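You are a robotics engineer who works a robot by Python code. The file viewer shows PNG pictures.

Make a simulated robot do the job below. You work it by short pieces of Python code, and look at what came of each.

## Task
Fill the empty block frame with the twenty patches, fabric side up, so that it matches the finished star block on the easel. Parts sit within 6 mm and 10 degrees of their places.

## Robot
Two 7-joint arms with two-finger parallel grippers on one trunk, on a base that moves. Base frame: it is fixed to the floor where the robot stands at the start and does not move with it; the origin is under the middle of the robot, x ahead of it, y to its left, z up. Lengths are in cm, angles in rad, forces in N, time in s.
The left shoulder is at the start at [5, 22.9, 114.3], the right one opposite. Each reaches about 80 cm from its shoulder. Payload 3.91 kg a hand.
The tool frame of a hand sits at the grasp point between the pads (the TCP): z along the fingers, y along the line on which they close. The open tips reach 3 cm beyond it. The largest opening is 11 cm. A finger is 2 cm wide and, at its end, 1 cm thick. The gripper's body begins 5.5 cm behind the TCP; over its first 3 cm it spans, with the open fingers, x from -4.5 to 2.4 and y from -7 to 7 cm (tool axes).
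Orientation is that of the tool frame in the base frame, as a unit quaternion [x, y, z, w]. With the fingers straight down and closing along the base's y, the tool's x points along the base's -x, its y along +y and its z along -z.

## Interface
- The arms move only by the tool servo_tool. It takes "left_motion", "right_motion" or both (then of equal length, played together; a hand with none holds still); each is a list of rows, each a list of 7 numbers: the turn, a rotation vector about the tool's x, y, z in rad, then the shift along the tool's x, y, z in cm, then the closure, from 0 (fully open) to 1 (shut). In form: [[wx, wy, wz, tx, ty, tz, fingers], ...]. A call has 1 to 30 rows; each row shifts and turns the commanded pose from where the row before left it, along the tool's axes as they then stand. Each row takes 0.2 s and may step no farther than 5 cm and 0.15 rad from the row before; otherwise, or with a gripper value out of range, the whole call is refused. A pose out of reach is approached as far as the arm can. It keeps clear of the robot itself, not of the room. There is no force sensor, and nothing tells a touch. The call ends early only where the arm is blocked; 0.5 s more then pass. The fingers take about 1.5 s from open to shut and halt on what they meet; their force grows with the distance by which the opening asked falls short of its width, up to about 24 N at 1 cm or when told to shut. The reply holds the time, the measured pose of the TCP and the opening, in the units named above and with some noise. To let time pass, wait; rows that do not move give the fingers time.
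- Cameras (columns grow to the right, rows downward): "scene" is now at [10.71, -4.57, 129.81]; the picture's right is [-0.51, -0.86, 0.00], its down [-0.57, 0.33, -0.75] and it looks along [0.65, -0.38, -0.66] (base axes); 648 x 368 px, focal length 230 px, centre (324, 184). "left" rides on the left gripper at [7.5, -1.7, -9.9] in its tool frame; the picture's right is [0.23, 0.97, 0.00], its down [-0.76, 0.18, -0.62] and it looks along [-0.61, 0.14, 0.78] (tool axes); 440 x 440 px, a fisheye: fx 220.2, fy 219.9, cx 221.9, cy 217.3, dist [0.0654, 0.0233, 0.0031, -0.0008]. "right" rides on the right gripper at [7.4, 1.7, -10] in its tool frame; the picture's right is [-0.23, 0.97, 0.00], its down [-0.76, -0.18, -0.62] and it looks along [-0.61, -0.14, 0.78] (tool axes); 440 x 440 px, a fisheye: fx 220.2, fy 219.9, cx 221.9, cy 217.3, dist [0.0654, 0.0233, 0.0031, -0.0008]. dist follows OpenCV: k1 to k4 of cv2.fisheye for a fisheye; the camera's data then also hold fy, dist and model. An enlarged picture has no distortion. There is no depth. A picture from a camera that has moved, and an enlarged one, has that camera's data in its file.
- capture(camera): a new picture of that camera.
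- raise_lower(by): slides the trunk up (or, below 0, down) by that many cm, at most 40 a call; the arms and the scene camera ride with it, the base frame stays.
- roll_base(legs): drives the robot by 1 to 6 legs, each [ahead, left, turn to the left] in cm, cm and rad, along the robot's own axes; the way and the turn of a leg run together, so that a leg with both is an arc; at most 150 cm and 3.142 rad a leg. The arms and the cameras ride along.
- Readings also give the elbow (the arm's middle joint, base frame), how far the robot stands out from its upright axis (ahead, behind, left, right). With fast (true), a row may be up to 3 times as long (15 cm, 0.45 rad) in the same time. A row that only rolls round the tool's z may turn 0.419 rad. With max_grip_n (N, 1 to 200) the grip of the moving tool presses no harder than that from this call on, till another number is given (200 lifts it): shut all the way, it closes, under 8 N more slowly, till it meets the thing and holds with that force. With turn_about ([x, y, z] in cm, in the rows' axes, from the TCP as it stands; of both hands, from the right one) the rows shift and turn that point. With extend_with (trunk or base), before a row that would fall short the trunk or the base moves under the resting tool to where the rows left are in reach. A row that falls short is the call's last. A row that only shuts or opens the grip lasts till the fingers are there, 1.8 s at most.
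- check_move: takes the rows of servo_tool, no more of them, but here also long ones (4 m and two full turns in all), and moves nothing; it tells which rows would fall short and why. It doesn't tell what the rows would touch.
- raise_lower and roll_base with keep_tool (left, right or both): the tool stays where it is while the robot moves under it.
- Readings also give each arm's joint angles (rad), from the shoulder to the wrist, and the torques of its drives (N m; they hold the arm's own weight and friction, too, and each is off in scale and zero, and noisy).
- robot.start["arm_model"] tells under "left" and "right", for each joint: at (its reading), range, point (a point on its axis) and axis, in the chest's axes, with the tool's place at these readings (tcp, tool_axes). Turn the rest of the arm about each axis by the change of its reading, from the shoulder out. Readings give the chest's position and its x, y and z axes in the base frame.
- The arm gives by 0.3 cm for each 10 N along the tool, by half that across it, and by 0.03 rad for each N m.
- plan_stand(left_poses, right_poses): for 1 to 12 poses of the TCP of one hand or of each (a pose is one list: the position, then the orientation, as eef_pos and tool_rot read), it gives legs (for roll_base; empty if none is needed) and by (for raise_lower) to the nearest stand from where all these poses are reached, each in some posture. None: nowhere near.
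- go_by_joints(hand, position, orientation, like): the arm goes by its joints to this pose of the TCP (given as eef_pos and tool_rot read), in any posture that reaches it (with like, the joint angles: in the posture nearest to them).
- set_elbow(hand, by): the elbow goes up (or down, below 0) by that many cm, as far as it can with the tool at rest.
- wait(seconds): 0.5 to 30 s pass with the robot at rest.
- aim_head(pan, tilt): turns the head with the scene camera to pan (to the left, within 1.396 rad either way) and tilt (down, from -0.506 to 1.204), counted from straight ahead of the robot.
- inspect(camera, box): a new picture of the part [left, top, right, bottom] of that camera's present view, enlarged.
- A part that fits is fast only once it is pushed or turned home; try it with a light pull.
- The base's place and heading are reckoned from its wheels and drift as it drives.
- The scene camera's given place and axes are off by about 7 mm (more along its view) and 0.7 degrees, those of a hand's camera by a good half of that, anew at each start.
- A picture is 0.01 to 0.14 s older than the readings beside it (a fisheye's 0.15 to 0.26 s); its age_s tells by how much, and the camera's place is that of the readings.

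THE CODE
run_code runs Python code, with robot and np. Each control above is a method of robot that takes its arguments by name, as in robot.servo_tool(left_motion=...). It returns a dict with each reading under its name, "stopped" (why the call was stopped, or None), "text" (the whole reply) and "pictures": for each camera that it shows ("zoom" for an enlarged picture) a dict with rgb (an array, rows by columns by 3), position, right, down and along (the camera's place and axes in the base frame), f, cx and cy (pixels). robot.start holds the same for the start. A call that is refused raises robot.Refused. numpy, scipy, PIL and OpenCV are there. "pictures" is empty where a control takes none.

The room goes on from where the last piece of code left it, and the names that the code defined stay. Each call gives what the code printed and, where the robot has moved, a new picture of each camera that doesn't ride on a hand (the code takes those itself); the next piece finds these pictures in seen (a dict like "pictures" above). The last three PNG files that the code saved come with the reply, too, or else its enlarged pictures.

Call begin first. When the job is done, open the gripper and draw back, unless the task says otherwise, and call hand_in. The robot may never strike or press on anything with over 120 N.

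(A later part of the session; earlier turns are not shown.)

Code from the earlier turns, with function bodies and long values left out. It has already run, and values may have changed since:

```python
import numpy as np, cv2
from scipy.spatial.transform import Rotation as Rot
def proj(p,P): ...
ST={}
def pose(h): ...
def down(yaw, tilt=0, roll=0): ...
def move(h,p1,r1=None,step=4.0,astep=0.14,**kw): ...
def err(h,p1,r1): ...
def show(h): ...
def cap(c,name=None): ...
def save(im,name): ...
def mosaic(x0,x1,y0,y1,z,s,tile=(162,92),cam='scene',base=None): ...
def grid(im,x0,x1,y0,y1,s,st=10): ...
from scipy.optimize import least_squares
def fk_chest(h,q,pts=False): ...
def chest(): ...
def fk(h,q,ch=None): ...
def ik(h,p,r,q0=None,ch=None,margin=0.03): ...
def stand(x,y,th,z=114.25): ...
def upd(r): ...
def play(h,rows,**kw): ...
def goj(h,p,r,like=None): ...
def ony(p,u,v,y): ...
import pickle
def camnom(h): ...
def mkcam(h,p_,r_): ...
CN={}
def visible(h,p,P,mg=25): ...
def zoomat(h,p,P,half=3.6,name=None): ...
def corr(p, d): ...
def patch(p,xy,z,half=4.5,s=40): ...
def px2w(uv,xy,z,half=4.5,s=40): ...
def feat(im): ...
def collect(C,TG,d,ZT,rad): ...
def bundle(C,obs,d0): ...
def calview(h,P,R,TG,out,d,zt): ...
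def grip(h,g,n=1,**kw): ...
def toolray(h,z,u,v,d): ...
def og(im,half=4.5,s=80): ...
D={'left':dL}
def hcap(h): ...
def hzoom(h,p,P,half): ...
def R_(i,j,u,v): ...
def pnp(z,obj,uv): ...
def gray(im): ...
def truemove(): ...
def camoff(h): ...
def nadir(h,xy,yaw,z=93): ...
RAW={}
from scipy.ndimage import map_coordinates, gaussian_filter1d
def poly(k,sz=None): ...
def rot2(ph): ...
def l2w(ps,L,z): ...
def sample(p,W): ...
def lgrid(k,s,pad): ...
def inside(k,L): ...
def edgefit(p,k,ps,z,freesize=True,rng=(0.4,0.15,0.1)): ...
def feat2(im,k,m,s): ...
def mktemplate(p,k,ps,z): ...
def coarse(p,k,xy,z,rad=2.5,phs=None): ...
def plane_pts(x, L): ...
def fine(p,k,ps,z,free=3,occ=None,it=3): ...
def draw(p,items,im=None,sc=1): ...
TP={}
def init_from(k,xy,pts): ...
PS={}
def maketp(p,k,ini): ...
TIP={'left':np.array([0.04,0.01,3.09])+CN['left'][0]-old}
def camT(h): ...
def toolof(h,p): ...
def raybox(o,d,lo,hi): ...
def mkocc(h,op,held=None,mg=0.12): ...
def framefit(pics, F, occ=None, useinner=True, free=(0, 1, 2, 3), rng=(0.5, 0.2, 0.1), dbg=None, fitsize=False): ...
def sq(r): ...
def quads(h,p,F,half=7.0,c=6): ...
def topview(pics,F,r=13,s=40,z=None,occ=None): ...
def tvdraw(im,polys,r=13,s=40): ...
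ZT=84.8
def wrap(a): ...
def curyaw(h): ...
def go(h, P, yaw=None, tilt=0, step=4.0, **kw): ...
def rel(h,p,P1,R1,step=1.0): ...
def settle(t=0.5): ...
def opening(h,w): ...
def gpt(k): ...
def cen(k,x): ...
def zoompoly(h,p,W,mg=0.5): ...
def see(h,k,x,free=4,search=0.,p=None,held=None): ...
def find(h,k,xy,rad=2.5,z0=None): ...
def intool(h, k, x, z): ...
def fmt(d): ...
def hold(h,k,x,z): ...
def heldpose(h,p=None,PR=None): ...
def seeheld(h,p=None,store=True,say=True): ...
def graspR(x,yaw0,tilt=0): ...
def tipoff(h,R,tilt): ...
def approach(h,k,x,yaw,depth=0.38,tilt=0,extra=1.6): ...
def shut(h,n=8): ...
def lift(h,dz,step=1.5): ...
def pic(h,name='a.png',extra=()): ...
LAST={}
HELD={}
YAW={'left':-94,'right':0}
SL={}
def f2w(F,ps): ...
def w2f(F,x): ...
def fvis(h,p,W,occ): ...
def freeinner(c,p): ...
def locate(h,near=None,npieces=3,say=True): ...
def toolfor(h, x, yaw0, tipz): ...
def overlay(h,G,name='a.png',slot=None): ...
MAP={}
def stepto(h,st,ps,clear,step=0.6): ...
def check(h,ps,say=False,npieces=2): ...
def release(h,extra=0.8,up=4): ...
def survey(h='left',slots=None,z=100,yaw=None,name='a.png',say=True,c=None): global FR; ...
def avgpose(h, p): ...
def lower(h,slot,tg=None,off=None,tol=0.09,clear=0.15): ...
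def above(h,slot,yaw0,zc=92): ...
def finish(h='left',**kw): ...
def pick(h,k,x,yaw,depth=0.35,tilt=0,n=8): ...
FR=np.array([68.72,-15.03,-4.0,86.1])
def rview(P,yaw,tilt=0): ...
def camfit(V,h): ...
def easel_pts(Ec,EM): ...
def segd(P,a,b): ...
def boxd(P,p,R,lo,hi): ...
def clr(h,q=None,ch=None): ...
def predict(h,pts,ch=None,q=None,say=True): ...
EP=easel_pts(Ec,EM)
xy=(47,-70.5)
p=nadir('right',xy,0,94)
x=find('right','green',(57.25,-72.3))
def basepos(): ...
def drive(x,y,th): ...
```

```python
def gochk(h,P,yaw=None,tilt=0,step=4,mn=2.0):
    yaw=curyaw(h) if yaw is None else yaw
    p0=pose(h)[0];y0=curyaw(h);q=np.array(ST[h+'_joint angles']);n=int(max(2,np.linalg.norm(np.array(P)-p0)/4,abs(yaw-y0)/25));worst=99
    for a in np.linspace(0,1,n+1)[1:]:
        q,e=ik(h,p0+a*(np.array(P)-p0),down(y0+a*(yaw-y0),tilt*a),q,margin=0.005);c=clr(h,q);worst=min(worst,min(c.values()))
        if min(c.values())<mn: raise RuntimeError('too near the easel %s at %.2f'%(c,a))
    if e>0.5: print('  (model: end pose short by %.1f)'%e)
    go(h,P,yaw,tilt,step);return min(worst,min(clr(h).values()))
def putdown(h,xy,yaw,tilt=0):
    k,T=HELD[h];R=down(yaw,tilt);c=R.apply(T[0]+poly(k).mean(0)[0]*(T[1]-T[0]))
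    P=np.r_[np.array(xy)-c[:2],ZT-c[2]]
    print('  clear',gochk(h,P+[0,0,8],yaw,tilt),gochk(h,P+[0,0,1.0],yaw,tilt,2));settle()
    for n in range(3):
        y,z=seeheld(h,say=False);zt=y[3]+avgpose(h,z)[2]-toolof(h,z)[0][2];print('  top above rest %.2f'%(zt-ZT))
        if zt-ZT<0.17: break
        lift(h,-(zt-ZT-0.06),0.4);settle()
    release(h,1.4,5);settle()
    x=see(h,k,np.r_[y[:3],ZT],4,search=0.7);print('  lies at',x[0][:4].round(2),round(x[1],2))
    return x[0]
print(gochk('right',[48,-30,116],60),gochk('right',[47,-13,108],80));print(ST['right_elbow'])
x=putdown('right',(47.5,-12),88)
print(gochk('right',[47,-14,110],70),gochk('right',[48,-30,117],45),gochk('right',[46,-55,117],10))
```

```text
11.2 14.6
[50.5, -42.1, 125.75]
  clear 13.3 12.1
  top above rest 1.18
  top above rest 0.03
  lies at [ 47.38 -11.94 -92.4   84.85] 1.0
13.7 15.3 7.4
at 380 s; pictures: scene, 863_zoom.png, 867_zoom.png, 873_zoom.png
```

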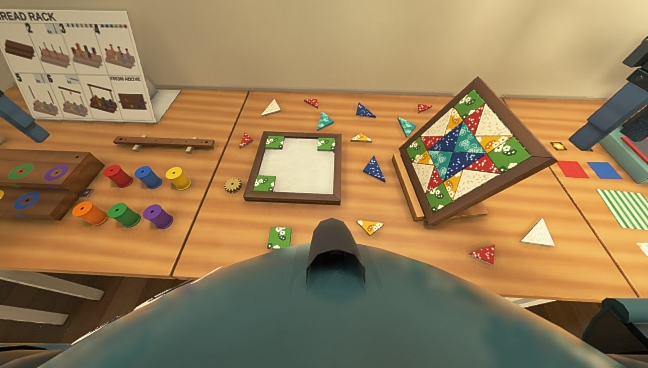

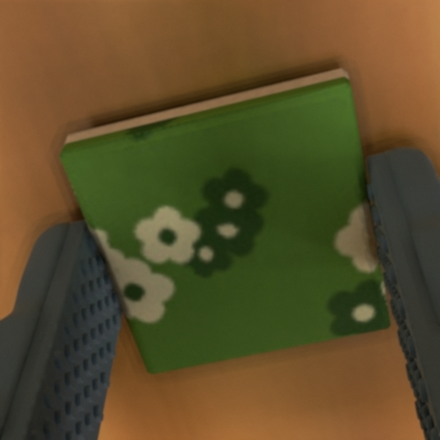

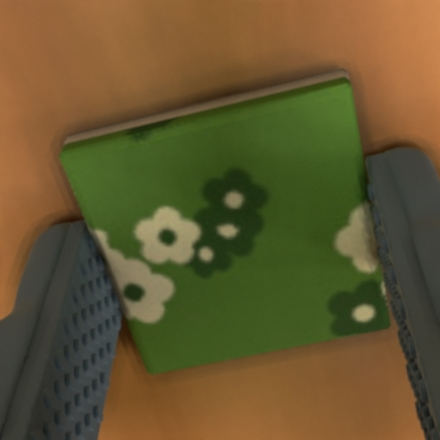

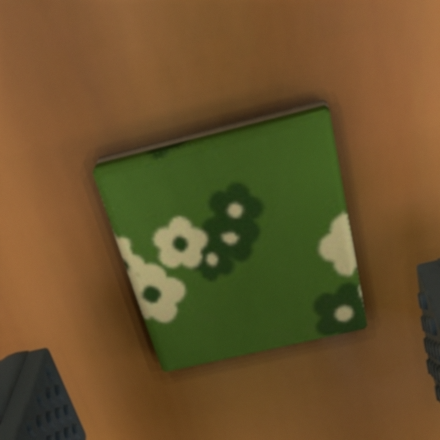

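```python
F0=np.array([68.7,-15.0,-4.03,86.1]);EPl=np.c_[(EP[:,:2]-F0[:2])@rot2(F0[2]),EP[:,2]]
def reEP():
    global EP
    EP=np.c_[EPl[:,:2]@rot2(FR[2]).T+FR[:2],EPl[:,2]]
def register(h='left',ref='GSW',slots=None,yaw=0,z=102):
    global FR
    o=down(yaw).apply(camoff(h));c=FR[:2]+rot2(yaw)@[-2.5,-1]
    if pose(h)[0][2]<92: lift(h,92-pose(h)[0][2],3)
    gochk(h,np.r_[c-o[:2],z],yaw);settle()
    k=SL[ref][0];x0=f2w(FR,MAP[ref]);y=find(h,k,cen(k,x0)[:2],3.0,FR[3])
    ph=FR[2]+wrap(y[2]-x0[2]);o=y[:2]-rot2(ph)@MAP[ref][:2];print('frame shift',(o-FR[:2]).round(2),round(ph-FR[2],2))
    FR=np.r_[o,ph,FR[3]];survey(h,slots=slots,z=z,yaw=yaw);reEP()
register()
gochk('left',[49,-12,94],-92);settle()
x=find('left','green',(47.4,-11.9))
pick('left','green',x,-92)
above('left','GSE',-4);show('left')
ok=lower('left','GSE');print(ok);overlay('left',LAST['F'],'b.png')
def finish(h='left',**kw):
    slot,l=LAST['placed'];MAP[slot]=l[:3];release(h);opening(h,11.05);kw.setdefault('z',102);kw.setdefault('yaw',0);survey(h,**kw)
    pickle.dump(dict(MAP=MAP,FR=FR,TP=TP,D=D,CN=CN,TIP=TIP),open('/workdir/state.pkl','wb'))
if ok: finish()
```

```text
found green [ 61.76  -7.15 355.31  86.14] 0.98 1.0 1.0
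frame shift [ 0.11 -0.18] -0.19
frame [ 68.73 -15.12  -4.16  86.07] e 0.000 395
   GSW from nominal [-0.05 -0.01] -0.4 deg; moved [ 0.01 -0.01]; dz 0.03 tilt -0.0 0.4 sc 1.00 vis 1.00
   GNW from nominal [0.06 0.07] -0.1 deg; moved [0.01 0.  ]; dz 0.10 tilt -0.2 0.4 sc 0.99 vis 1.00
   GNE from nominal [ 0.04 -0.01] -0.3 deg; moved [ 0. -0.]; dz 0.00 tilt 0.3 0.3 sc 1.00 vis 0.91
found green [ 47.47 -11.99 267.85  84.63] 0.97 1.0 1.0
  to go [-0.06  0.02 -1.23] deg 0.6 sc 0.99 z 84.75
  to go [-0.07 -0.04 -0.92] deg 0.3 sc 0.99 z 84.70
  to go [-0.1   0.02  0.07] deg 0.3 sc 0.99 z 84.78
  held x -0.00 y -0.02 depth 0.40 ang -179.79 ta -0.04 tb 0.26 sc 0.99 0.99 open 4.86
  held x -0.00 y -0.02 depth 0.40 ang -179.76 ta -0.05 tb 0.19 sc 0.99 0.99 open 4.86
left [ 60.8  -21.72  90.71] ypr [-3.9 -0.1  0. ] open 4.86 q [1.148, 0.248, -1.326, 1.545, 1.155, -1.682, 1.18]
  held x 0.01 y -0.02 depth 0.42 ang -179.74 ta -0.17 tb 0.12 sc 0.99 0.99 open 4.86
  frame [ 68.77 -15.19  -4.13  86.26] e 0.012 [(0, 1, 39, 0.013), (0, 3, 26, -0.007), (1, 1, 17, 0.001), (1, 2, 58, -0.0)]
    GSW [-0.03 -0.1  -0.17 -0.02]
  off [-0.08  0.09] -0.0 deg; tips 1.35 top 1.77 tilt -0.2 -0.0 | F [ 68.77 -15.19  -4.13  86.26] {'GSW': [-0.03, -0.1]}
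  off [-0.04  0.09] -0.1 deg; tips 0.84 top 1.27 tilt -0.1 -0.1 | F [ 68.8  -15.12  -4.09  86.29] {'GSW': [-0.02, -0.07]}
  off [ 0.02 -0.08] -0.1 deg; tips 0.07 top 0.48 tilt 0.4 0.6 | F [ 68.77 -15.06  -4.01  86.17] {'GSW': [-0.02, -0.11]}
  off [ 0.04 -0.06] -0.1 deg; tips 0.06 top 0.48 tilt -0.4 0.0 | F [ 68.77 -15.03  -4.04  86.22] {'GSW': [-0.03, -0.13]}
True
frame [ 68.71 -15.07  -4.14  86.18] e 0.001 379
   GSW from nominal [-0.05 -0.01] -0.5 deg; moved [-0. -0.]; dz 0.03 tilt -0.0 0.4 sc 1.00 vis 1.00
   GNW from nominal [0.05 0.05] -0.1 deg; moved [-0.01 -0.02]; dz 0.06 tilt -0.2 0.4 sc 1.00 vis 1.00
   GNE from nominal [ 0.02 -0.02] -0.3 deg; moved [-0.02 -0.01]; dz 0.02 tilt 0.2 0.4 sc 1.00 vis 0.95
   GSE from nominal [-0.01 -0.05] 0.6 deg; moved [0.03 0.09]; dz 0.01 tilt 0.3 0.6 sc 1.00 vis 0.68
at 412 s; pictures: scene, b.png, a.png
```

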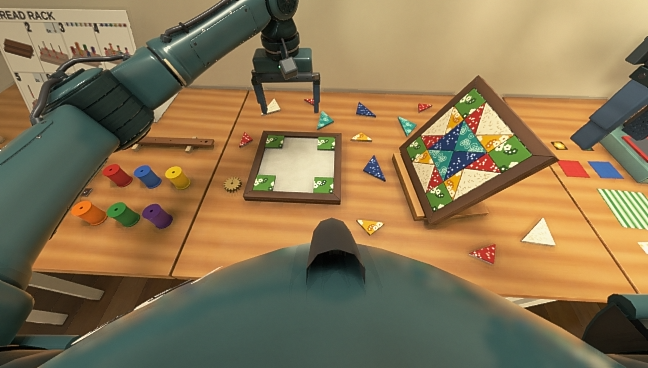

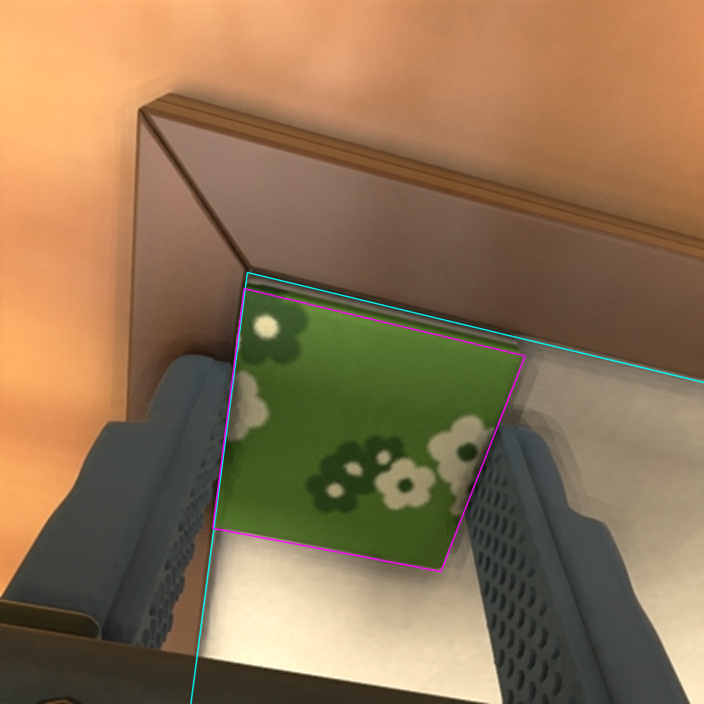

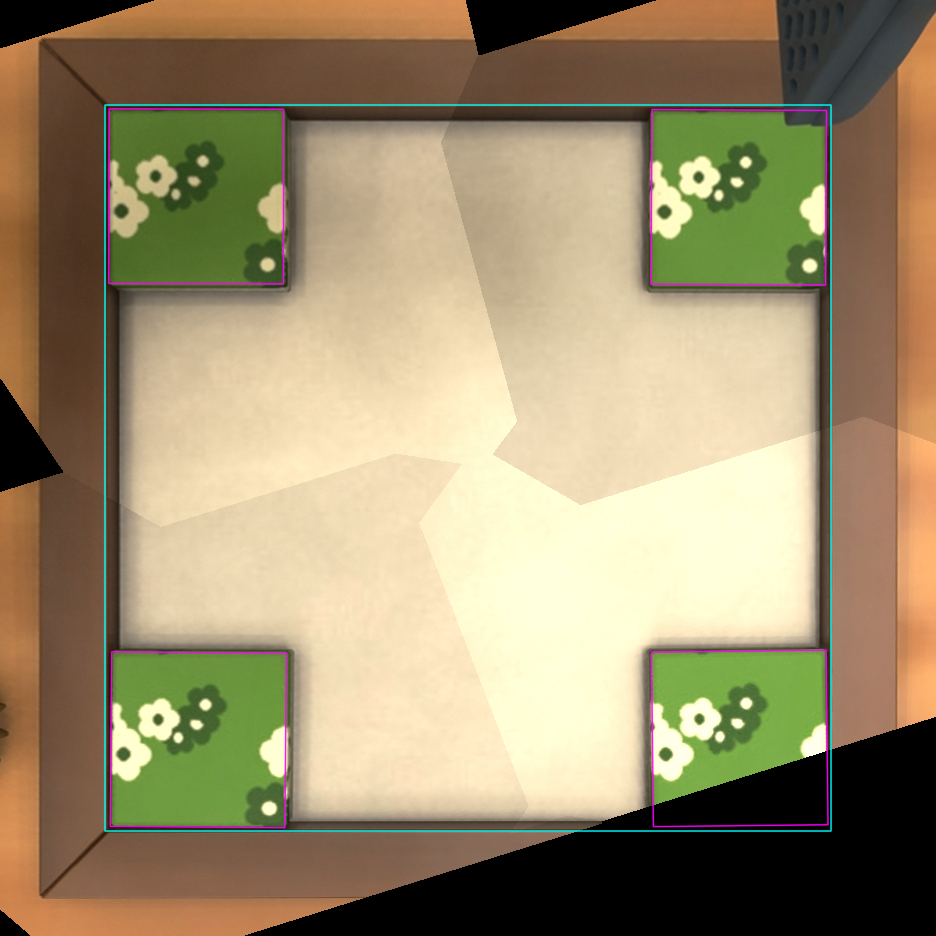

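```python
VW=[]
for c,z,yaw in [((69,-15),102,0),((68,-15),93,0),((70,-15),93,-90),((70,-20),91,0),((66,-10),91,0),((69,-14),93,85)]:
    gochk('left',[*c,z],yaw);settle()
    p,G,xh,got=locate('left',npieces=4,say=False);VW.append((LAST['zs'],G,got));print(G.round(2),{s:np.r_[w2f(G,y)[:2]-MAP[s][:2],y[3]-G[3]].round(2).tolist() for s,y in got.items()})
occ=mkocc('left',11)
rowsA=[]
for zs,G,got in VW:
    if len(got)<2: continue
    # frame pose from the pieces alone
    def ex(H): return np.concatenate([np.r_[w2f(H,y)[:2]-MAP[s][:2],wrap(w2f(H,y)[2]-MAP[s][2])*.05,y[3]-H[3]] for s,y in got.items()])
    H=least_squares(ex,G).x
    for p in zs:
        cl=(p['position'][:2]-H[:2])@rot2(H[2]);hz=p['position'][2]-H[3]
        for i in range(4):
            n=rot2(90*i)@[1,0];e=np.array([-n[1],n[0]]);cn=cl@n;ts=np.arange(-.3,.3,.01)
            for ty,r,dz,sg,okk in((0,12.0,0,1,cn<11),(1,10.02,-.8,-1,cn<9),(2,10.02,0,-1,cn>11)):
                if not okk: continue
                c=n*r+np.linspace(-3.5,3.5,30)[:,None]*e;W=l2w(H,c[:,None]+ts[None,:,None]*n,H[3]+dz);im,m=sample(p,W);m&=~occ(p,W);ok=m.all(1)
                if ok.sum()<10: continue
                g=sg*gaussian_filter1d(im[ok].astype(float)[...,:2].mean((0,2)),2.5,order=1)
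                rowsA.append((ty,i,(r-cn)/(hz-dz),r+ts[g.argmax()]))
rowsA=np.array(rowsA)
for ty in range(3):
    a=rowsA[rowsA[:,0]==ty]
    if len(a)>2:
        co=np.polyfit(a[:,2],a[:,3],1);print(ty,len(a),'slope(=-dz),r',co.round(3),'res',np.std(a[:,3]-np.polyval(co,a[:,2])).round(3),'tan range',a[:,2].min().round(2),a[:,2].max().round(2))
    else: print(ty,a)
```

```text
[ 68.73 -15.15  -4.15  86.09] {'GSW': [0.01, -0.04, 0.12], 'GSE': [-0.01, -0.02, -0.06], 'GNW': [-0.05, -0.04, 0.09], 'GNE': [0.02, -0.02, -0.08]}
[ 68.72 -15.08  -4.14  86.13] {'GSW': [-0.0, -0.04, 0.03], 'GSE': [-0.03, -0.03, -0.1]}
[ 68.67 -15.15  -4.    86.17] {'GNW': [-0.04, 0.05, 0.03]}
[ 68.83 -15.18  -4.21  86.26] {'GNE': [0.01, -0.04, -0.09]}
[ 68.79 -15.1   -4.18  86.1 ] {'GSW': [-0.01, -0.0, 0.04]}
[ 68.68 -15.14  -4.2   86.23] {'GSE': [0.07, -0.02, -0.0]}
0 8 slope(=-dz),r [-0.088 11.964] res 0.028 tan range 0.23 0.87
1 11 slope(=-dz),r [-0.08  10.069] res 0.044 tan range 0.15 0.71
2 []
at 426 s; pictures: scene, 1015_zoom.png, 1016_zoom.png, 1017_zoom.png
```

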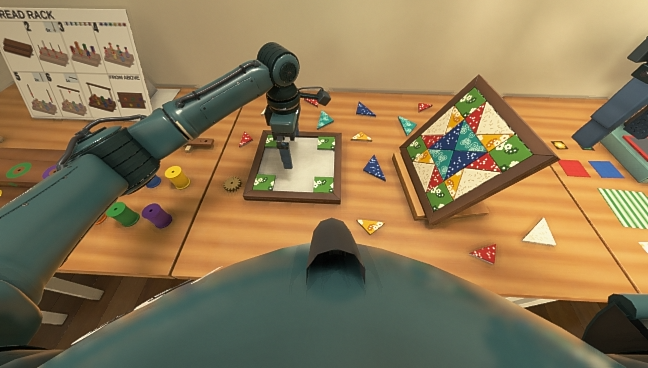

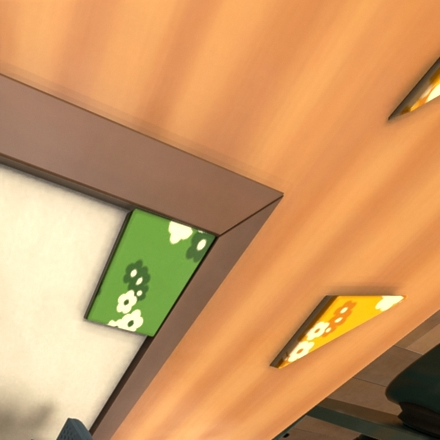

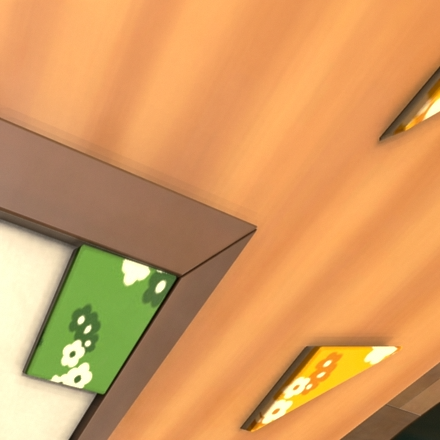

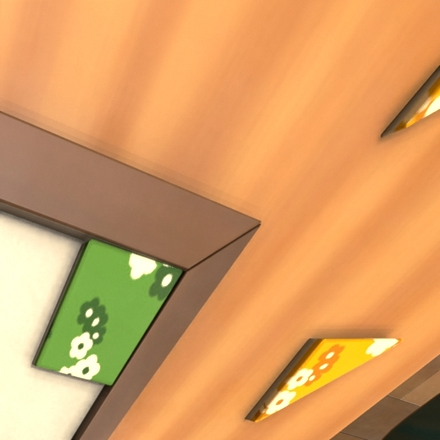

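```python
BV=[]
def bview(h,P,yaw,tilt=0):
    gochk(h,P,yaw,tilt);settle()
    p=hcap(h);occ=mkocc(h,11);o={}
    for s,ps in MAP.items():
        k=SL[s][0];L=TP[k]['L'][::6,::6];L=L[inside(k,L)>.0];x=f2w(FR,ps)
        if fvis(h,p,l2w(x,L,FR[3]),occ).mean()<0.97: continue
        y,sc,fr,z=see(h,k,x,6,search=0.5,p=p)
        if sc>0.95 and fr>0.9:
            W=plane_pts(y,sq(1.6))-z['position'];A=np.array([z['right'],z['down'],z['along']]).T;c=W@A;o[s]=c/np.linalg.norm(c,axis=1)[:,None]
    P0,Rr=toolof(h,p);BV.append(dict(P=(P0+pose(h)[0])/2,R=Rr,o=o));print(P,yaw,tilt,list(o))
for P,yaw,tilt in [([70,-16,103],85,0),([68,-14,99],86,0),([69,-16,98],130,0),([72,-14,100],40,0),([73,-15,100],0,0),([70,-15,102],0,-20),([68,-15,101],0,15),([72,-17,101],-45,0),([70,-19,100],-94,0),([70,-17,102],-94,-20),([68,-18,97],-94,0),([66,-18,100],-140,0),([65,-15,100],-180,0),([65,-8,90.5],-94,0),([62,-8,91],0,0),([62,-22,90.5],0,0),([62,-8,90.5],86,0)]:
    bview('left',P,yaw,tilt)
names=list(MAP)
def fB(y):
    d=y[:6];t,M=CN['left'];tt=t+M@d[3:];MM=M@Rot.from_rotvec(d[:3]).as_matrix();r=[]
    X=y[7:19].reshape(4,3);N=y[19:].reshape(-1,6)
    for v,n in zip(BV,N):
        Rr=(Rot.from_rotvec(n[3:])*v['R']).as_matrix();o=v['P']+n[:3]+Rr@tt;A=Rr@MM
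        for s,c in v['o'].items():
            W=l2w(X[names.index(s)],sq(1.6),y[6])-o;u=W@A;u/=np.linalg.norm(u,axis=1)[:,None];r+=list(((u-c)/0.0004).ravel())
        r+=list(n[:3]/0.05)+list(n[3:]/0.0012)
    return np.array(r)
y0=np.r_[D['left'],86.12,np.ravel([f2w(FR,MAP[s])[:3] for s in names]),np.zeros(6*len(BV))]
s=least_squares(fB,y0,x_scale='jac');sd=np.sqrt(np.diag(np.linalg.inv(s.jac.T@s.jac)))
print(D['left'].round(4));print(s.x[:7].round(4),sd[:7].round(4),s.fun.std());N=s.x[19:].reshape(-1,6);print(N.std(0))
X=s.x[7:19].reshape(4,3);print(names,X.round(2),[np.linalg.norm(X[a,:2]-X[b,:2]).round(3) for a,b in((0,1),(1,2),(2,3),(3,0))])
dnew=s.x[:6]
```

```text
[70, -16, 103] 85 0 ['GSW', 'GNW', 'GNE', 'GSE']
[68, -14, 99] 86 0 ['GSW', 'GSE']
  (model: end pose short by 1.4)
[69, -16, 98] 130 0 []
[72, -14, 100] 40 0 ['GSW', 'GNW', 'GNE']
[73, -15, 100] 0 0 ['GSW', 'GNW']
[70, -15, 102] 0 -20 ['GNW', 'GNE']
[68, -15, 101] 0 15 ['GSW', 'GSE']
[72, -17, 101] -45 0 ['GNW', 'GNE', 'GSE']
[70, -19, 100] -94 0 ['GNE']
[70, -17, 102] -94 -20 ['GNE', 'GSE']
[68, -18, 97] -94 0 ['GNW']
[66, -18, 100] -140 0 ['GSW', 'GNE', 'GSE']
[65, -15, 100] -180 0 ['GNE', 'GSE']
[65, -8, 90.5] -94 0 ['GSW']
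[62, -8, 91] 0 0 ['GSW']
[62, -22, 90.5] 0 0 ['GSW', 'GSE']
[62, -8, 90.5] 86 0 ['GSW']
[-0.0085  0.0015  0.0015  0.0094  0.5325  0.9689]
[-6.50000e-03 -1.80000e-03 -7.00000e-04  1.23000e-01  6.30100e-01
  9.11300e-01  8.61975e+01] [0.0007 0.0015 0.0016 0.0239 0.0662 0.0778 0.1009] 0.3286011698016535
[0.02801376 0.03447395 0.03977901 0.00036989 0.00027739 0.00088361]
['GSW', 'GNW', 'GNE', 'GSE'] [[ 61.75  -7.06  -4.76]
 [ 76.79  -8.09  -4.23]
 [ 75.69 -23.12  -4.36]
 [ 60.69 -22.06  -3.61]] [np.float64(15.07), np.float64(15.064), np.float64(15.043), np.float64(15.038)]
at 465 s; pictures: scene, 1096_zoom.png, 1097_zoom.png, 1101_zoom.png
```

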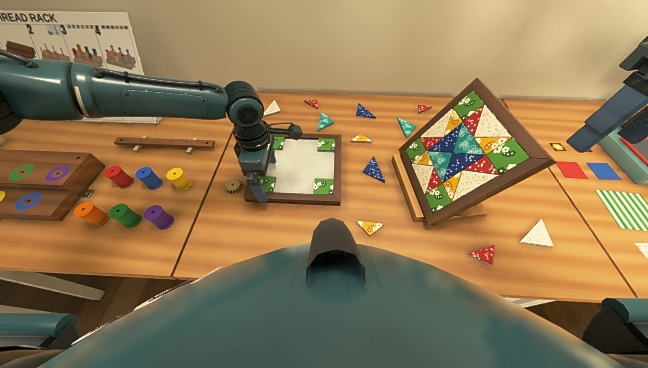

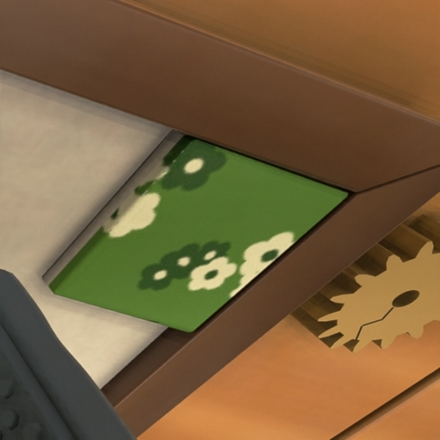

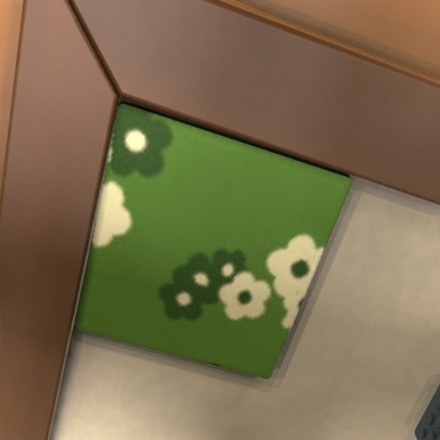

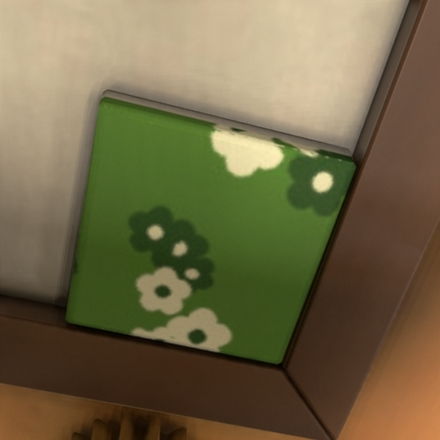

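```python
def uncorr(p,d):
    q=dict(p);A=np.array([p['right'],p['down'],p['along']]).T@Rot.from_rotvec(d[:3]).as_matrix().T
    q['position']=p['position']-A@d[3:];q['right'],q['down'],q['along']=A.T;return q
dold=D['left'].copy();t0_,M0_=camT('left');tipc=M0_.T@(TIP['left']-t0_)
dn=dnew.copy();M=CN['left'][1];dn[3:]+=M.T@np.array([0,0,(M@dold[3:]-M@dnew[3:])[2]])
D['left']=dn;t1_,M1_=camT('left');TIP['left']=t1_+M1_@tipc;print(TIP,t0_,t1_)
for k in('green','yellow','blue','red'):
    RAW[k]=(corr(uncorr(RAW[k][0],dold),dn),RAW[k][1]);maketp(RAW[k][0],k,PS[k][:3])
src=open('/workdir/lib5.py').read()
src=src.replace("(FH['out']+ex[0]-.04,-.2,0,1)","(FH['out']+ex[0],-.09,0,1)").replace("(FH['in']+ex[1],-.96,1,-1)","(FH['in']+ex[1],-.88,1,-1)").replace("(FH['in']+ex[1],-.17,1,-1)","(FH['in']+ex[1],-.09,1,-1)").replace("FH={'in':10.085,'out':12.06}","FH={'in':10.06,'out':11.965}")
open('/workdir/lib5.py','w').write(src);exec(src)
src=open('/workdir/lib7.py').read()
src=src.replace("Rr@[10.0,0]","Rr@[9.99,0]").replace("7.447+.17,2.553+.1","7.447+.15,2.553+.07").replace("7.447+.17,-2.553-.1","7.447+.15,-2.553-.07").replace("Rr@[5.07,0]","Rr@[5.06,0]")
open('/workdir/lib7.py','w').write(src);exec(src)
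FR[3]=86.12
survey(z=102,yaw=0)
def parkleft(): go('left',[basepos()[0]+38,basepos()[1]+42,108],0)
parkleft()
drive(16,-44,-0.02);show('right')
print(gochk('right',[48,-73,108],-55),gochk('right',[48,-72,94],-55));settle()
x=find('right','cream',(47.3,-70.3))
predict('right',[([46.7,-70.8,88],-56),([46.7,-70.8,88],124)]);
```

```text
{'left': array([0.04196649, 0.01095809, 3.10904837]), 'right': array([-0.04, -0.01,  3.1 ])} [ 6.48710905 -1.50270328 -9.47542841] [ 6.47346493 -1.38294809 -9.47542841]
green z 84.63 [ 47.421 -10.998 105.141   4.849]
yellow z 84.74 [ 43.928 -21.197 -36.674   3.352]
blue z 84.79 [ 67.537 -37.647 100.253   4.822]
red z 84.8 [ 79.53    2.729 -93.529   3.354]
frame [ 68.73 -15.14  -4.13  86.1 ] e 0.012 377
   GSW from nominal [-0.03  0.01] -0.5 deg; moved [0.02 0.02]; dz -0.01 tilt -0.0 0.1 sc 1.00 vis 1.00
   GNW from nominal [0.04 0.06] -0.1 deg; moved [-0.01  0.01]; dz 0.00 tilt -0.2 0.1 sc 1.00 vis 1.00
   GNE from nominal [ 0.04 -0.  ] -0.2 deg; moved [0.02 0.02]; dz 0.04 tilt 0.1 -0.0 sc 1.00 vis 0.92
   GSE from nominal [-0.01 -0.03] 0.6 deg; moved [0.   0.02]; dz 0.03 tilt 0.1 0.4 sc 1.00 vis 0.67
base [ 1.55e+01 -4.32e+01 -2.90e-02] chest z 119.43
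right [ 46.11 -76.83 117.38] ypr [ 9.9  0.1 -0.1] open 6.24 q [1.897, 1.339, -1.295, 2.149, 1.988, -2.016, 0.712]
9.5 4.3
found cream [ 48.51 -69.48 214.36  84.68] 0.76 1.0 1.0
[ 46.7 -70.8  88. ] -56 [] err 0.0 [ 1.27  1.22 -1.73  2.26  1.2  -1.3   2.05] elbow [ 31. -95. 116.] {'upper': 26.6, 'fore': 6.2, 'wrist': 6.1, 'body': 7.4, 'cam': 5.0, 'fing': 5.4}
[ 46.7 -70.8  88. ] 124 [] err 0.0 [ 1.46  1.2  -1.94  2.26  1.22 -1.24 -1.06] elbow [ 32. -95. 118.] {'upper': 26.6, 'fore': 6.2, 'wrist': 6.1, 'body': 6.2, 'cam': 10.4, 'fing': 5.4}
at 478 s; pictures: scene, a.png
```

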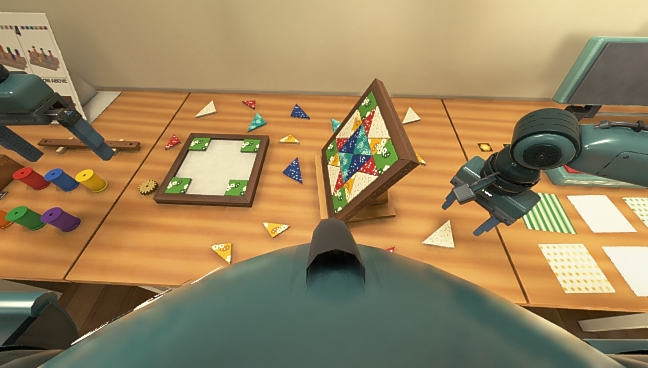

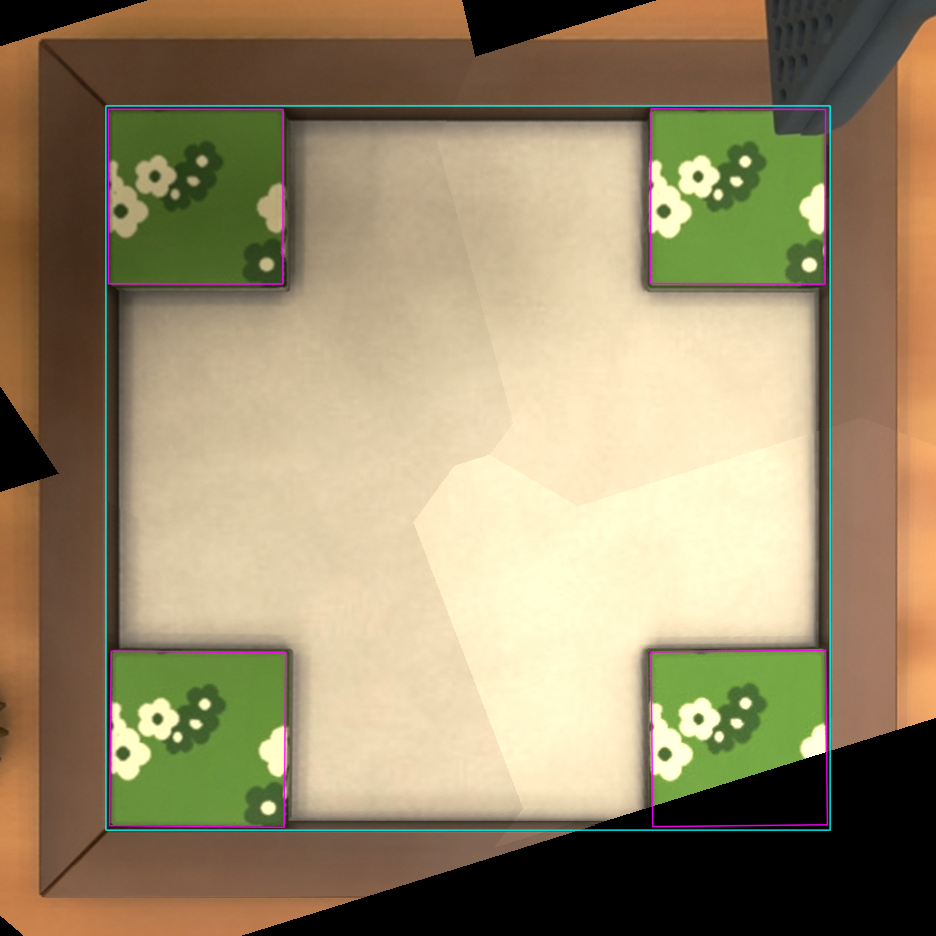

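```python
pick('right','cream',x,-56,depth=0.5);print(clr('right'))
pic('right','a.png');
```

```text
to go [-0.13  0.04 -1.3 ] deg 0.2 sc 0.99 z 84.82
  to go [-0.02 -0.09 -0.85] deg 0.3 sc 0.99 z 84.75
  to go [ 0.   -0.02 -0.01] deg 0.4 sc 0.99 z 84.76
  held x -0.02 y -0.02 depth 0.46 ang -89.78 ta 0.24 tb 0.03 sc 0.97 1.00 open 4.76
  held x -0.02 y -0.02 depth 0.46 ang -89.77 ta 0.22 tb 0.01 sc 0.97 1.00 open 4.76
{'upper': 26.7, 'fore': 6.5, 'wrist': 6.2, 'body': 6.5, 'cam': 5.0, 'fing': 5.5}
at 487 s; pictures: scene, a.png
```

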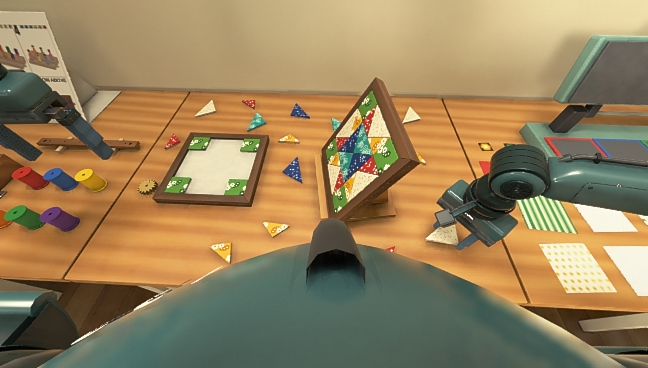

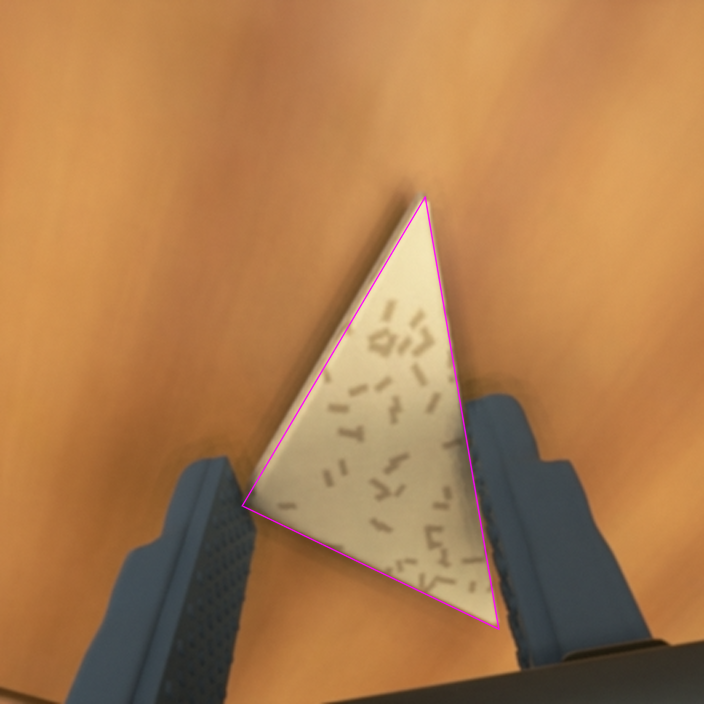

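```python
def carry(xy=(47.5,-12),yaw=86,back=True):
    P=pose('right')[0];b=basepos()
    print(gochk('right',[P[0],min(P[1],-73),P[2]+8],step=3),gochk('right',[b[0]+34,min(P[1],-74),116],20,step=3))
    print(gochk('right',[b[0]+35,b[1]-27,116],30,step=3))
    drive(16,-22,-0.025);seeheld('right')
    print(gochk('right',[48,-30,116],60),gochk('right',[xy[0],xy[1]-1,108],yaw))
    x=putdown('right',xy,yaw)
    if back: print(gochk('right',[47,-14,110],70),gochk('right',[48,-30,117],45),gochk('right',[46,-55,117],10))
    return x
xs=carry()
register(slots=[])
gochk('left',[49,-12,94],-94);settle()
x=find('left','cream',cen('cream',xs)[:2])
pick('left','cream',x,-94)
above('left','CS',-94);show('left')
ok=lower('left','CS');print(ok);overlay('left',LAST['F'],'b.png');
```

```text
5.5 6.1
9.1
base [ 16.49  -21.89   -0.026] chest z 119.22
  held x -0.03 y -0.02 depth 0.46 ang -89.79 ta 0.43 tb 0.08 sc 0.95 1.00 open 4.76
10.5 14.7
  clear 13.6 12.2
  top above rest 0.83
  top above rest 0.06
  lies at [ 45.96 -11.64  -3.87  84.69] 0.99
14.0 15.3 7.3
found green [ 61.8   -6.89 355.3   86.04] 0.97 1.0 1.0
frame shift [0.03 0.22] -0.02
frame [ 68.74 -14.95  -4.12  86.08] e 0.002 383
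found cream [ 45.77 -11.63 356.55  84.68] 0.89 0.99 1.0
  to go [ 0.27 -0.06 -1.44] deg 0.2 sc 0.98 z 84.74
  to go [-0.1  -0.08 -0.72] deg 0.2 sc 0.97 z 84.65
  to go [-0.04 -0.08 -0.18] deg 0.3 sc 0.97 z 84.66
  to go [-0.03  0.08 -0.01] deg 0.2 sc 0.97 z 84.71
  held x 0.08 y -0.01 depth 0.31 ang 90.01 ta -0.04 tb -0.15 sc 0.95 1.00 open 4.76
  held x 0.07 y -0.01 depth 0.31 ang 90.01 ta -0.12 tb -0.16 sc 0.95 1.00 open 4.76
left [ 61.35 -14.42  90.78] ypr [-93.8   0.1   0.1] open 4.76 q [1.548, 0.482, -1.831, 1.714, 1.508, -1.304, -0.367]
  held x 0.08 y -0.01 depth 0.32 ang 90.01 ta 0.11 tb -0.15 sc 0.96 1.00 open 4.76
  frame [ 68.8  -14.96  -4.13  86.16] e 0.012 [(0, 0, 60, -0.012), (0, 1, 62, 0.001), (0, 2, 32, -0.001), (1, 0, 33, 0.025), (1, 1, 28, -0.012)]
    GSW [-0.    0.02 -0.04 -0.02]
  off [-0.1   0.06] 0.3 deg; tips 1.55 top 1.85 tilt 0.4 -0.1 | F [ 68.8  -14.96  -4.13  86.16] {'GSW': [-0.0, 0.02]}
  off [0.06 0.1 ] 0.3 deg; tips 0.79 top 1.09 tilt 0.2 -0.2 | F [ 68.7  -14.99  -4.15  86.19] {'GSW': [0.01, 0.03]}
  off [-0.03  0.02] -0.3 deg; tips 0.21 top 0.53 tilt -0.3 -0.3 | F [ 68.66 -15.09  -4.17  86.15] {'GSW': [0.0, 0.03]}
  off [0.04 0.03] -0.2 deg; tips 0.22 top 0.52 tilt 0.2 -0.2 | F [ 68.78 -15.13  -4.16  86.14] {'GSW': [0.0, 0.02]}
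True
at 536 s; pictures: scene, a.png, b.png
```

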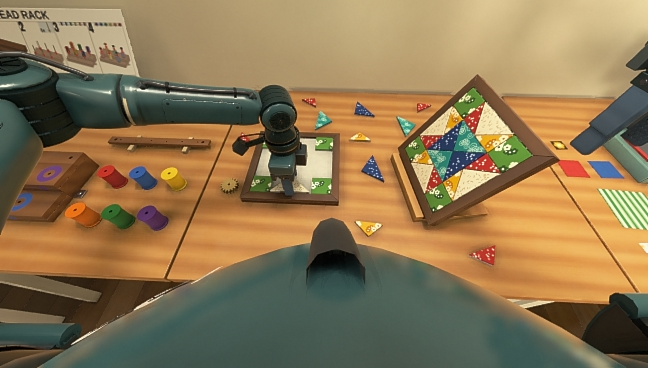

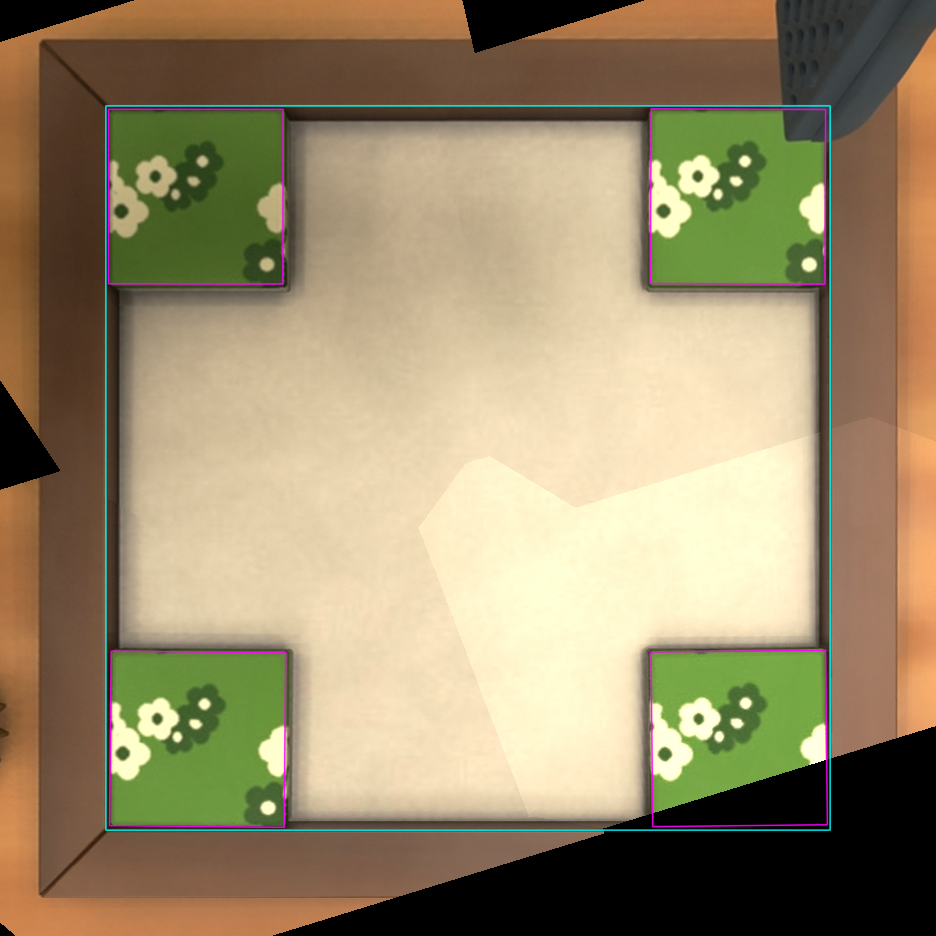

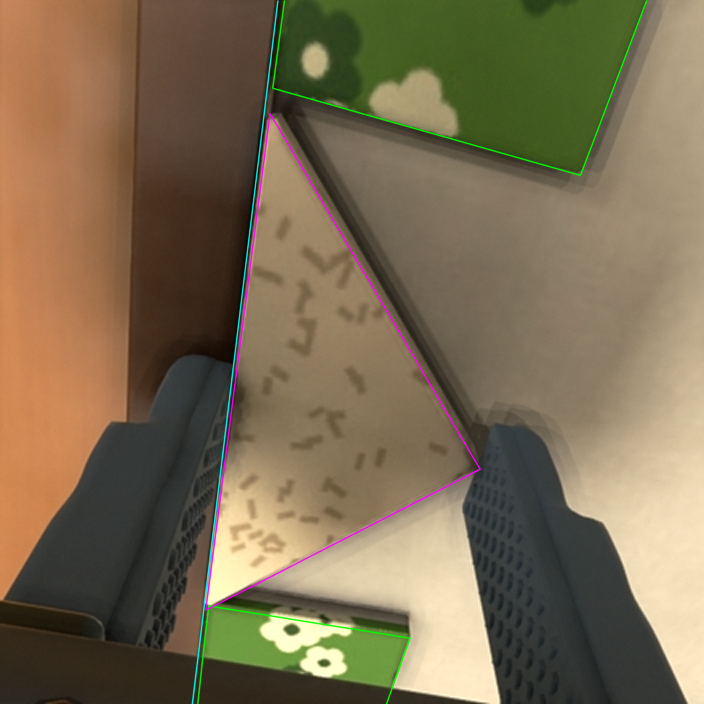

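```python
finish(slots=['CS','GSW'])
def fetch(k,xy,yaw,slot,h='left',lookyaw=None,tilt=0,z=94):
    ly=yaw if lookyaw is None else lookyaw
    o=down(ly).apply([-2.5,0,0])
    opening(h,11.05);gochk(h,[xy[0]+o[0],xy[1]+o[1],z],ly);settle()
    x=find(h,k,xy)
    yaw=yaw+wrap(2*(x[2]-90-yaw))/2
    py=yaw+wrap(FR[2]+SL[slot][1][2]-x[2]) if slot else yaw
    print('grasp yaw %.0f place yaw %.0f'%(yaw,py))
    return x,yaw,py
x,yaw,py=fetch('yellow',(44.8,-21.9),-127,'YS')
pick('left','yellow',x,yaw);a=pic('left',None)
above('left','YS',py);show('left')
ok=lower('left','YS');print(ok);save(np.hstack([a,overlay('left',LAST['F'],None)]),'b.png')
```

```text
frame [ 68.74 -15.04  -4.31  86.13] e 0.011 340
   CS from nominal [0.03 0.04] -0.2 deg; moved [0.06 0.01]; dz -0.04 tilt -0.1 0.1 sc 1.00 vis 0.99
   GSW from nominal [-0.02  0.02] -0.5 deg; moved [0.01 0.01]; dz 0.00 tilt -0.1 0.1 sc 1.00 vis 1.00
found yellow [ 43.99 -21.18 323.35  84.79] 0.96 1.0 1.0
grasp yaw -127 place yaw -49
  to go [ 0.06  0.07 -1.47] deg 0.4 sc 0.99 z 84.83
  to go [ 0.03  0.15 -0.8 ] deg 0.3 sc 0.99 z 84.73
  to go [-0.04  0.    0.02] deg 0.5 sc 0.99 z 84.69
  held x -0.05 y -0.03 depth 0.31 ang 89.83 ta 0.18 tb -0.94 sc 0.99 1.00 open 3.33
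  held x -0.06 y -0.02 depth 0.31 ang 89.85 ta 0.21 tb -1.09 sc 0.99 1.00 open 3.33
left [ 62.91 -10.87  90.97] ypr [-49.7  -0.3  -0.4] open 3.33 q [1.559, 0.567, -1.834, 1.7, 1.529, -1.3, 0.302]
  held x -0.05 y -0.02 depth 0.32 ang 89.83 ta 0.14 tb -0.96 sc 0.99 1.00 open 3.33
  frame [ 68.67 -15.02  -4.28  86.03] e 0.011 [(0, 1, 60, 0.001), (1, 1, 37, -0.011)]
    GSW [-0.    0.02  0.09 -0.03]
  off [-0.1  -0.09] -0.2 deg; tips 1.67 top 1.99 tilt -0.2 -1.1 | F [ 68.67 -15.02  -4.28  86.03] {'GSW': [-0.0, 0.02]}
  off [ 0.02 -0.01] -0.2 deg; tips 0.87 top 1.16 tilt 0.3 -0.8 | F [ 68.67 -14.89  -4.29  86.07] {'GSW': [-0.01, 0.02]}
  off [ 0.1  -0.09] 0.4 deg; tips 0.23 top 0.55 tilt 0.2 -0.7 | F [ 68.66 -15.1   -4.21  86.02] {'GSW': [-0.0, 0.02]}
  off [0.06 0.01] -0.2 deg; tips 0.26 top 0.55 tilt 0.5 -1.1 | F [ 68.62 -15.01  -4.3   86.09] {'GSW': [-0.01, 0.02]}
True
at 568 s; pictures: scene, a.png, b.png
```

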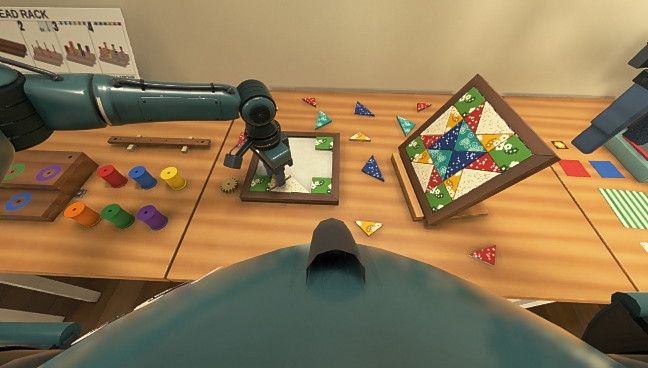

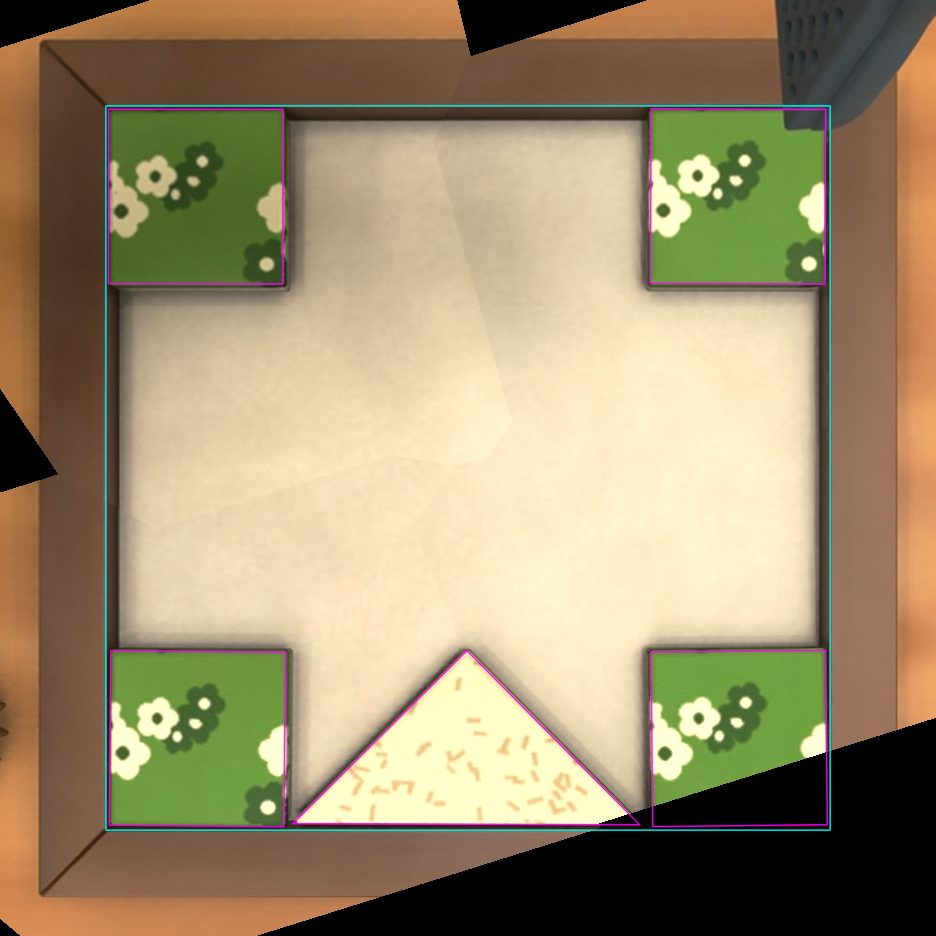

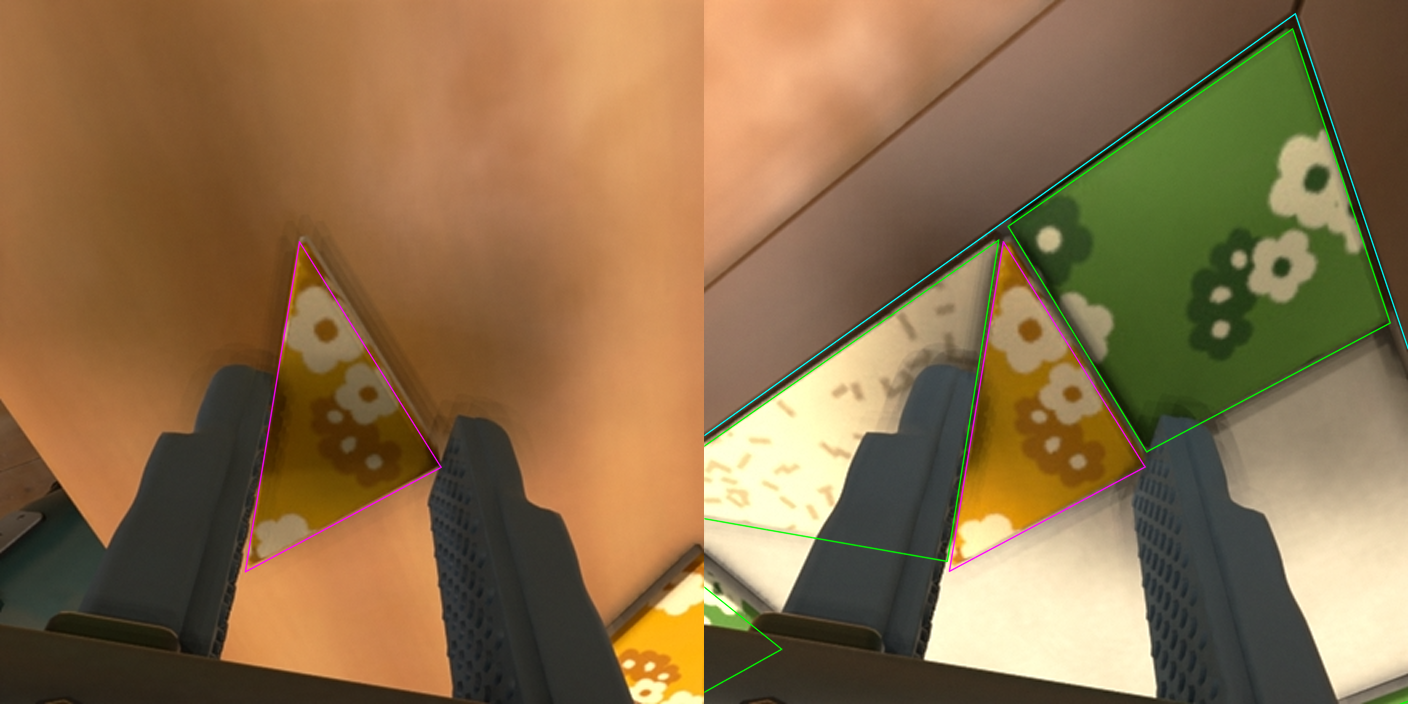

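```python
tg=SL['YS'][1]+[-0.06,0,0]
stepto('left',LAST['st'],tg,0.18,0.3);st,e,ea,tz=check('left',tg);LAST['placed']=('YS',w2f(st[1],st[2]))
finish(slots=['YS','CS','GSW'])
x,yaw,py=fetch('red',(79.6,1.6),-3,'RS')
```

```text
off [0.02 0.01] -0.1 deg; tips 0.16 top 0.49 tilt -0.2 -1.1 | F [ 68.68 -14.94  -4.27  86.15] {'GSW': [-0.0, 0.01]}
frame [ 68.7  -14.99  -4.29  86.09] e 0.000 341
   YS from nominal [-0.17  0.07] -0.4 deg; moved [ 0.02 -0.  ]; dz 0.06 tilt 0.1 0.3 sc 1.00 vis 1.00
   CS from nominal [-0.02  0.01] -0.3 deg; moved [-0.05 -0.03]; dz -0.05 tilt -0.1 0.1 sc 1.00 vis 1.00
   GSW from nominal [-0.02  0.01] -0.6 deg; moved [ 0.   -0.01]; dz 0.00 tilt -0.2 0.0 sc 1.00 vis 1.00
found red [ 79.61   2.62 266.52  84.64] 0.95 1.0 1.0
grasp yaw -3 place yaw 41
at 577 s; pictures: scene, a.png
```

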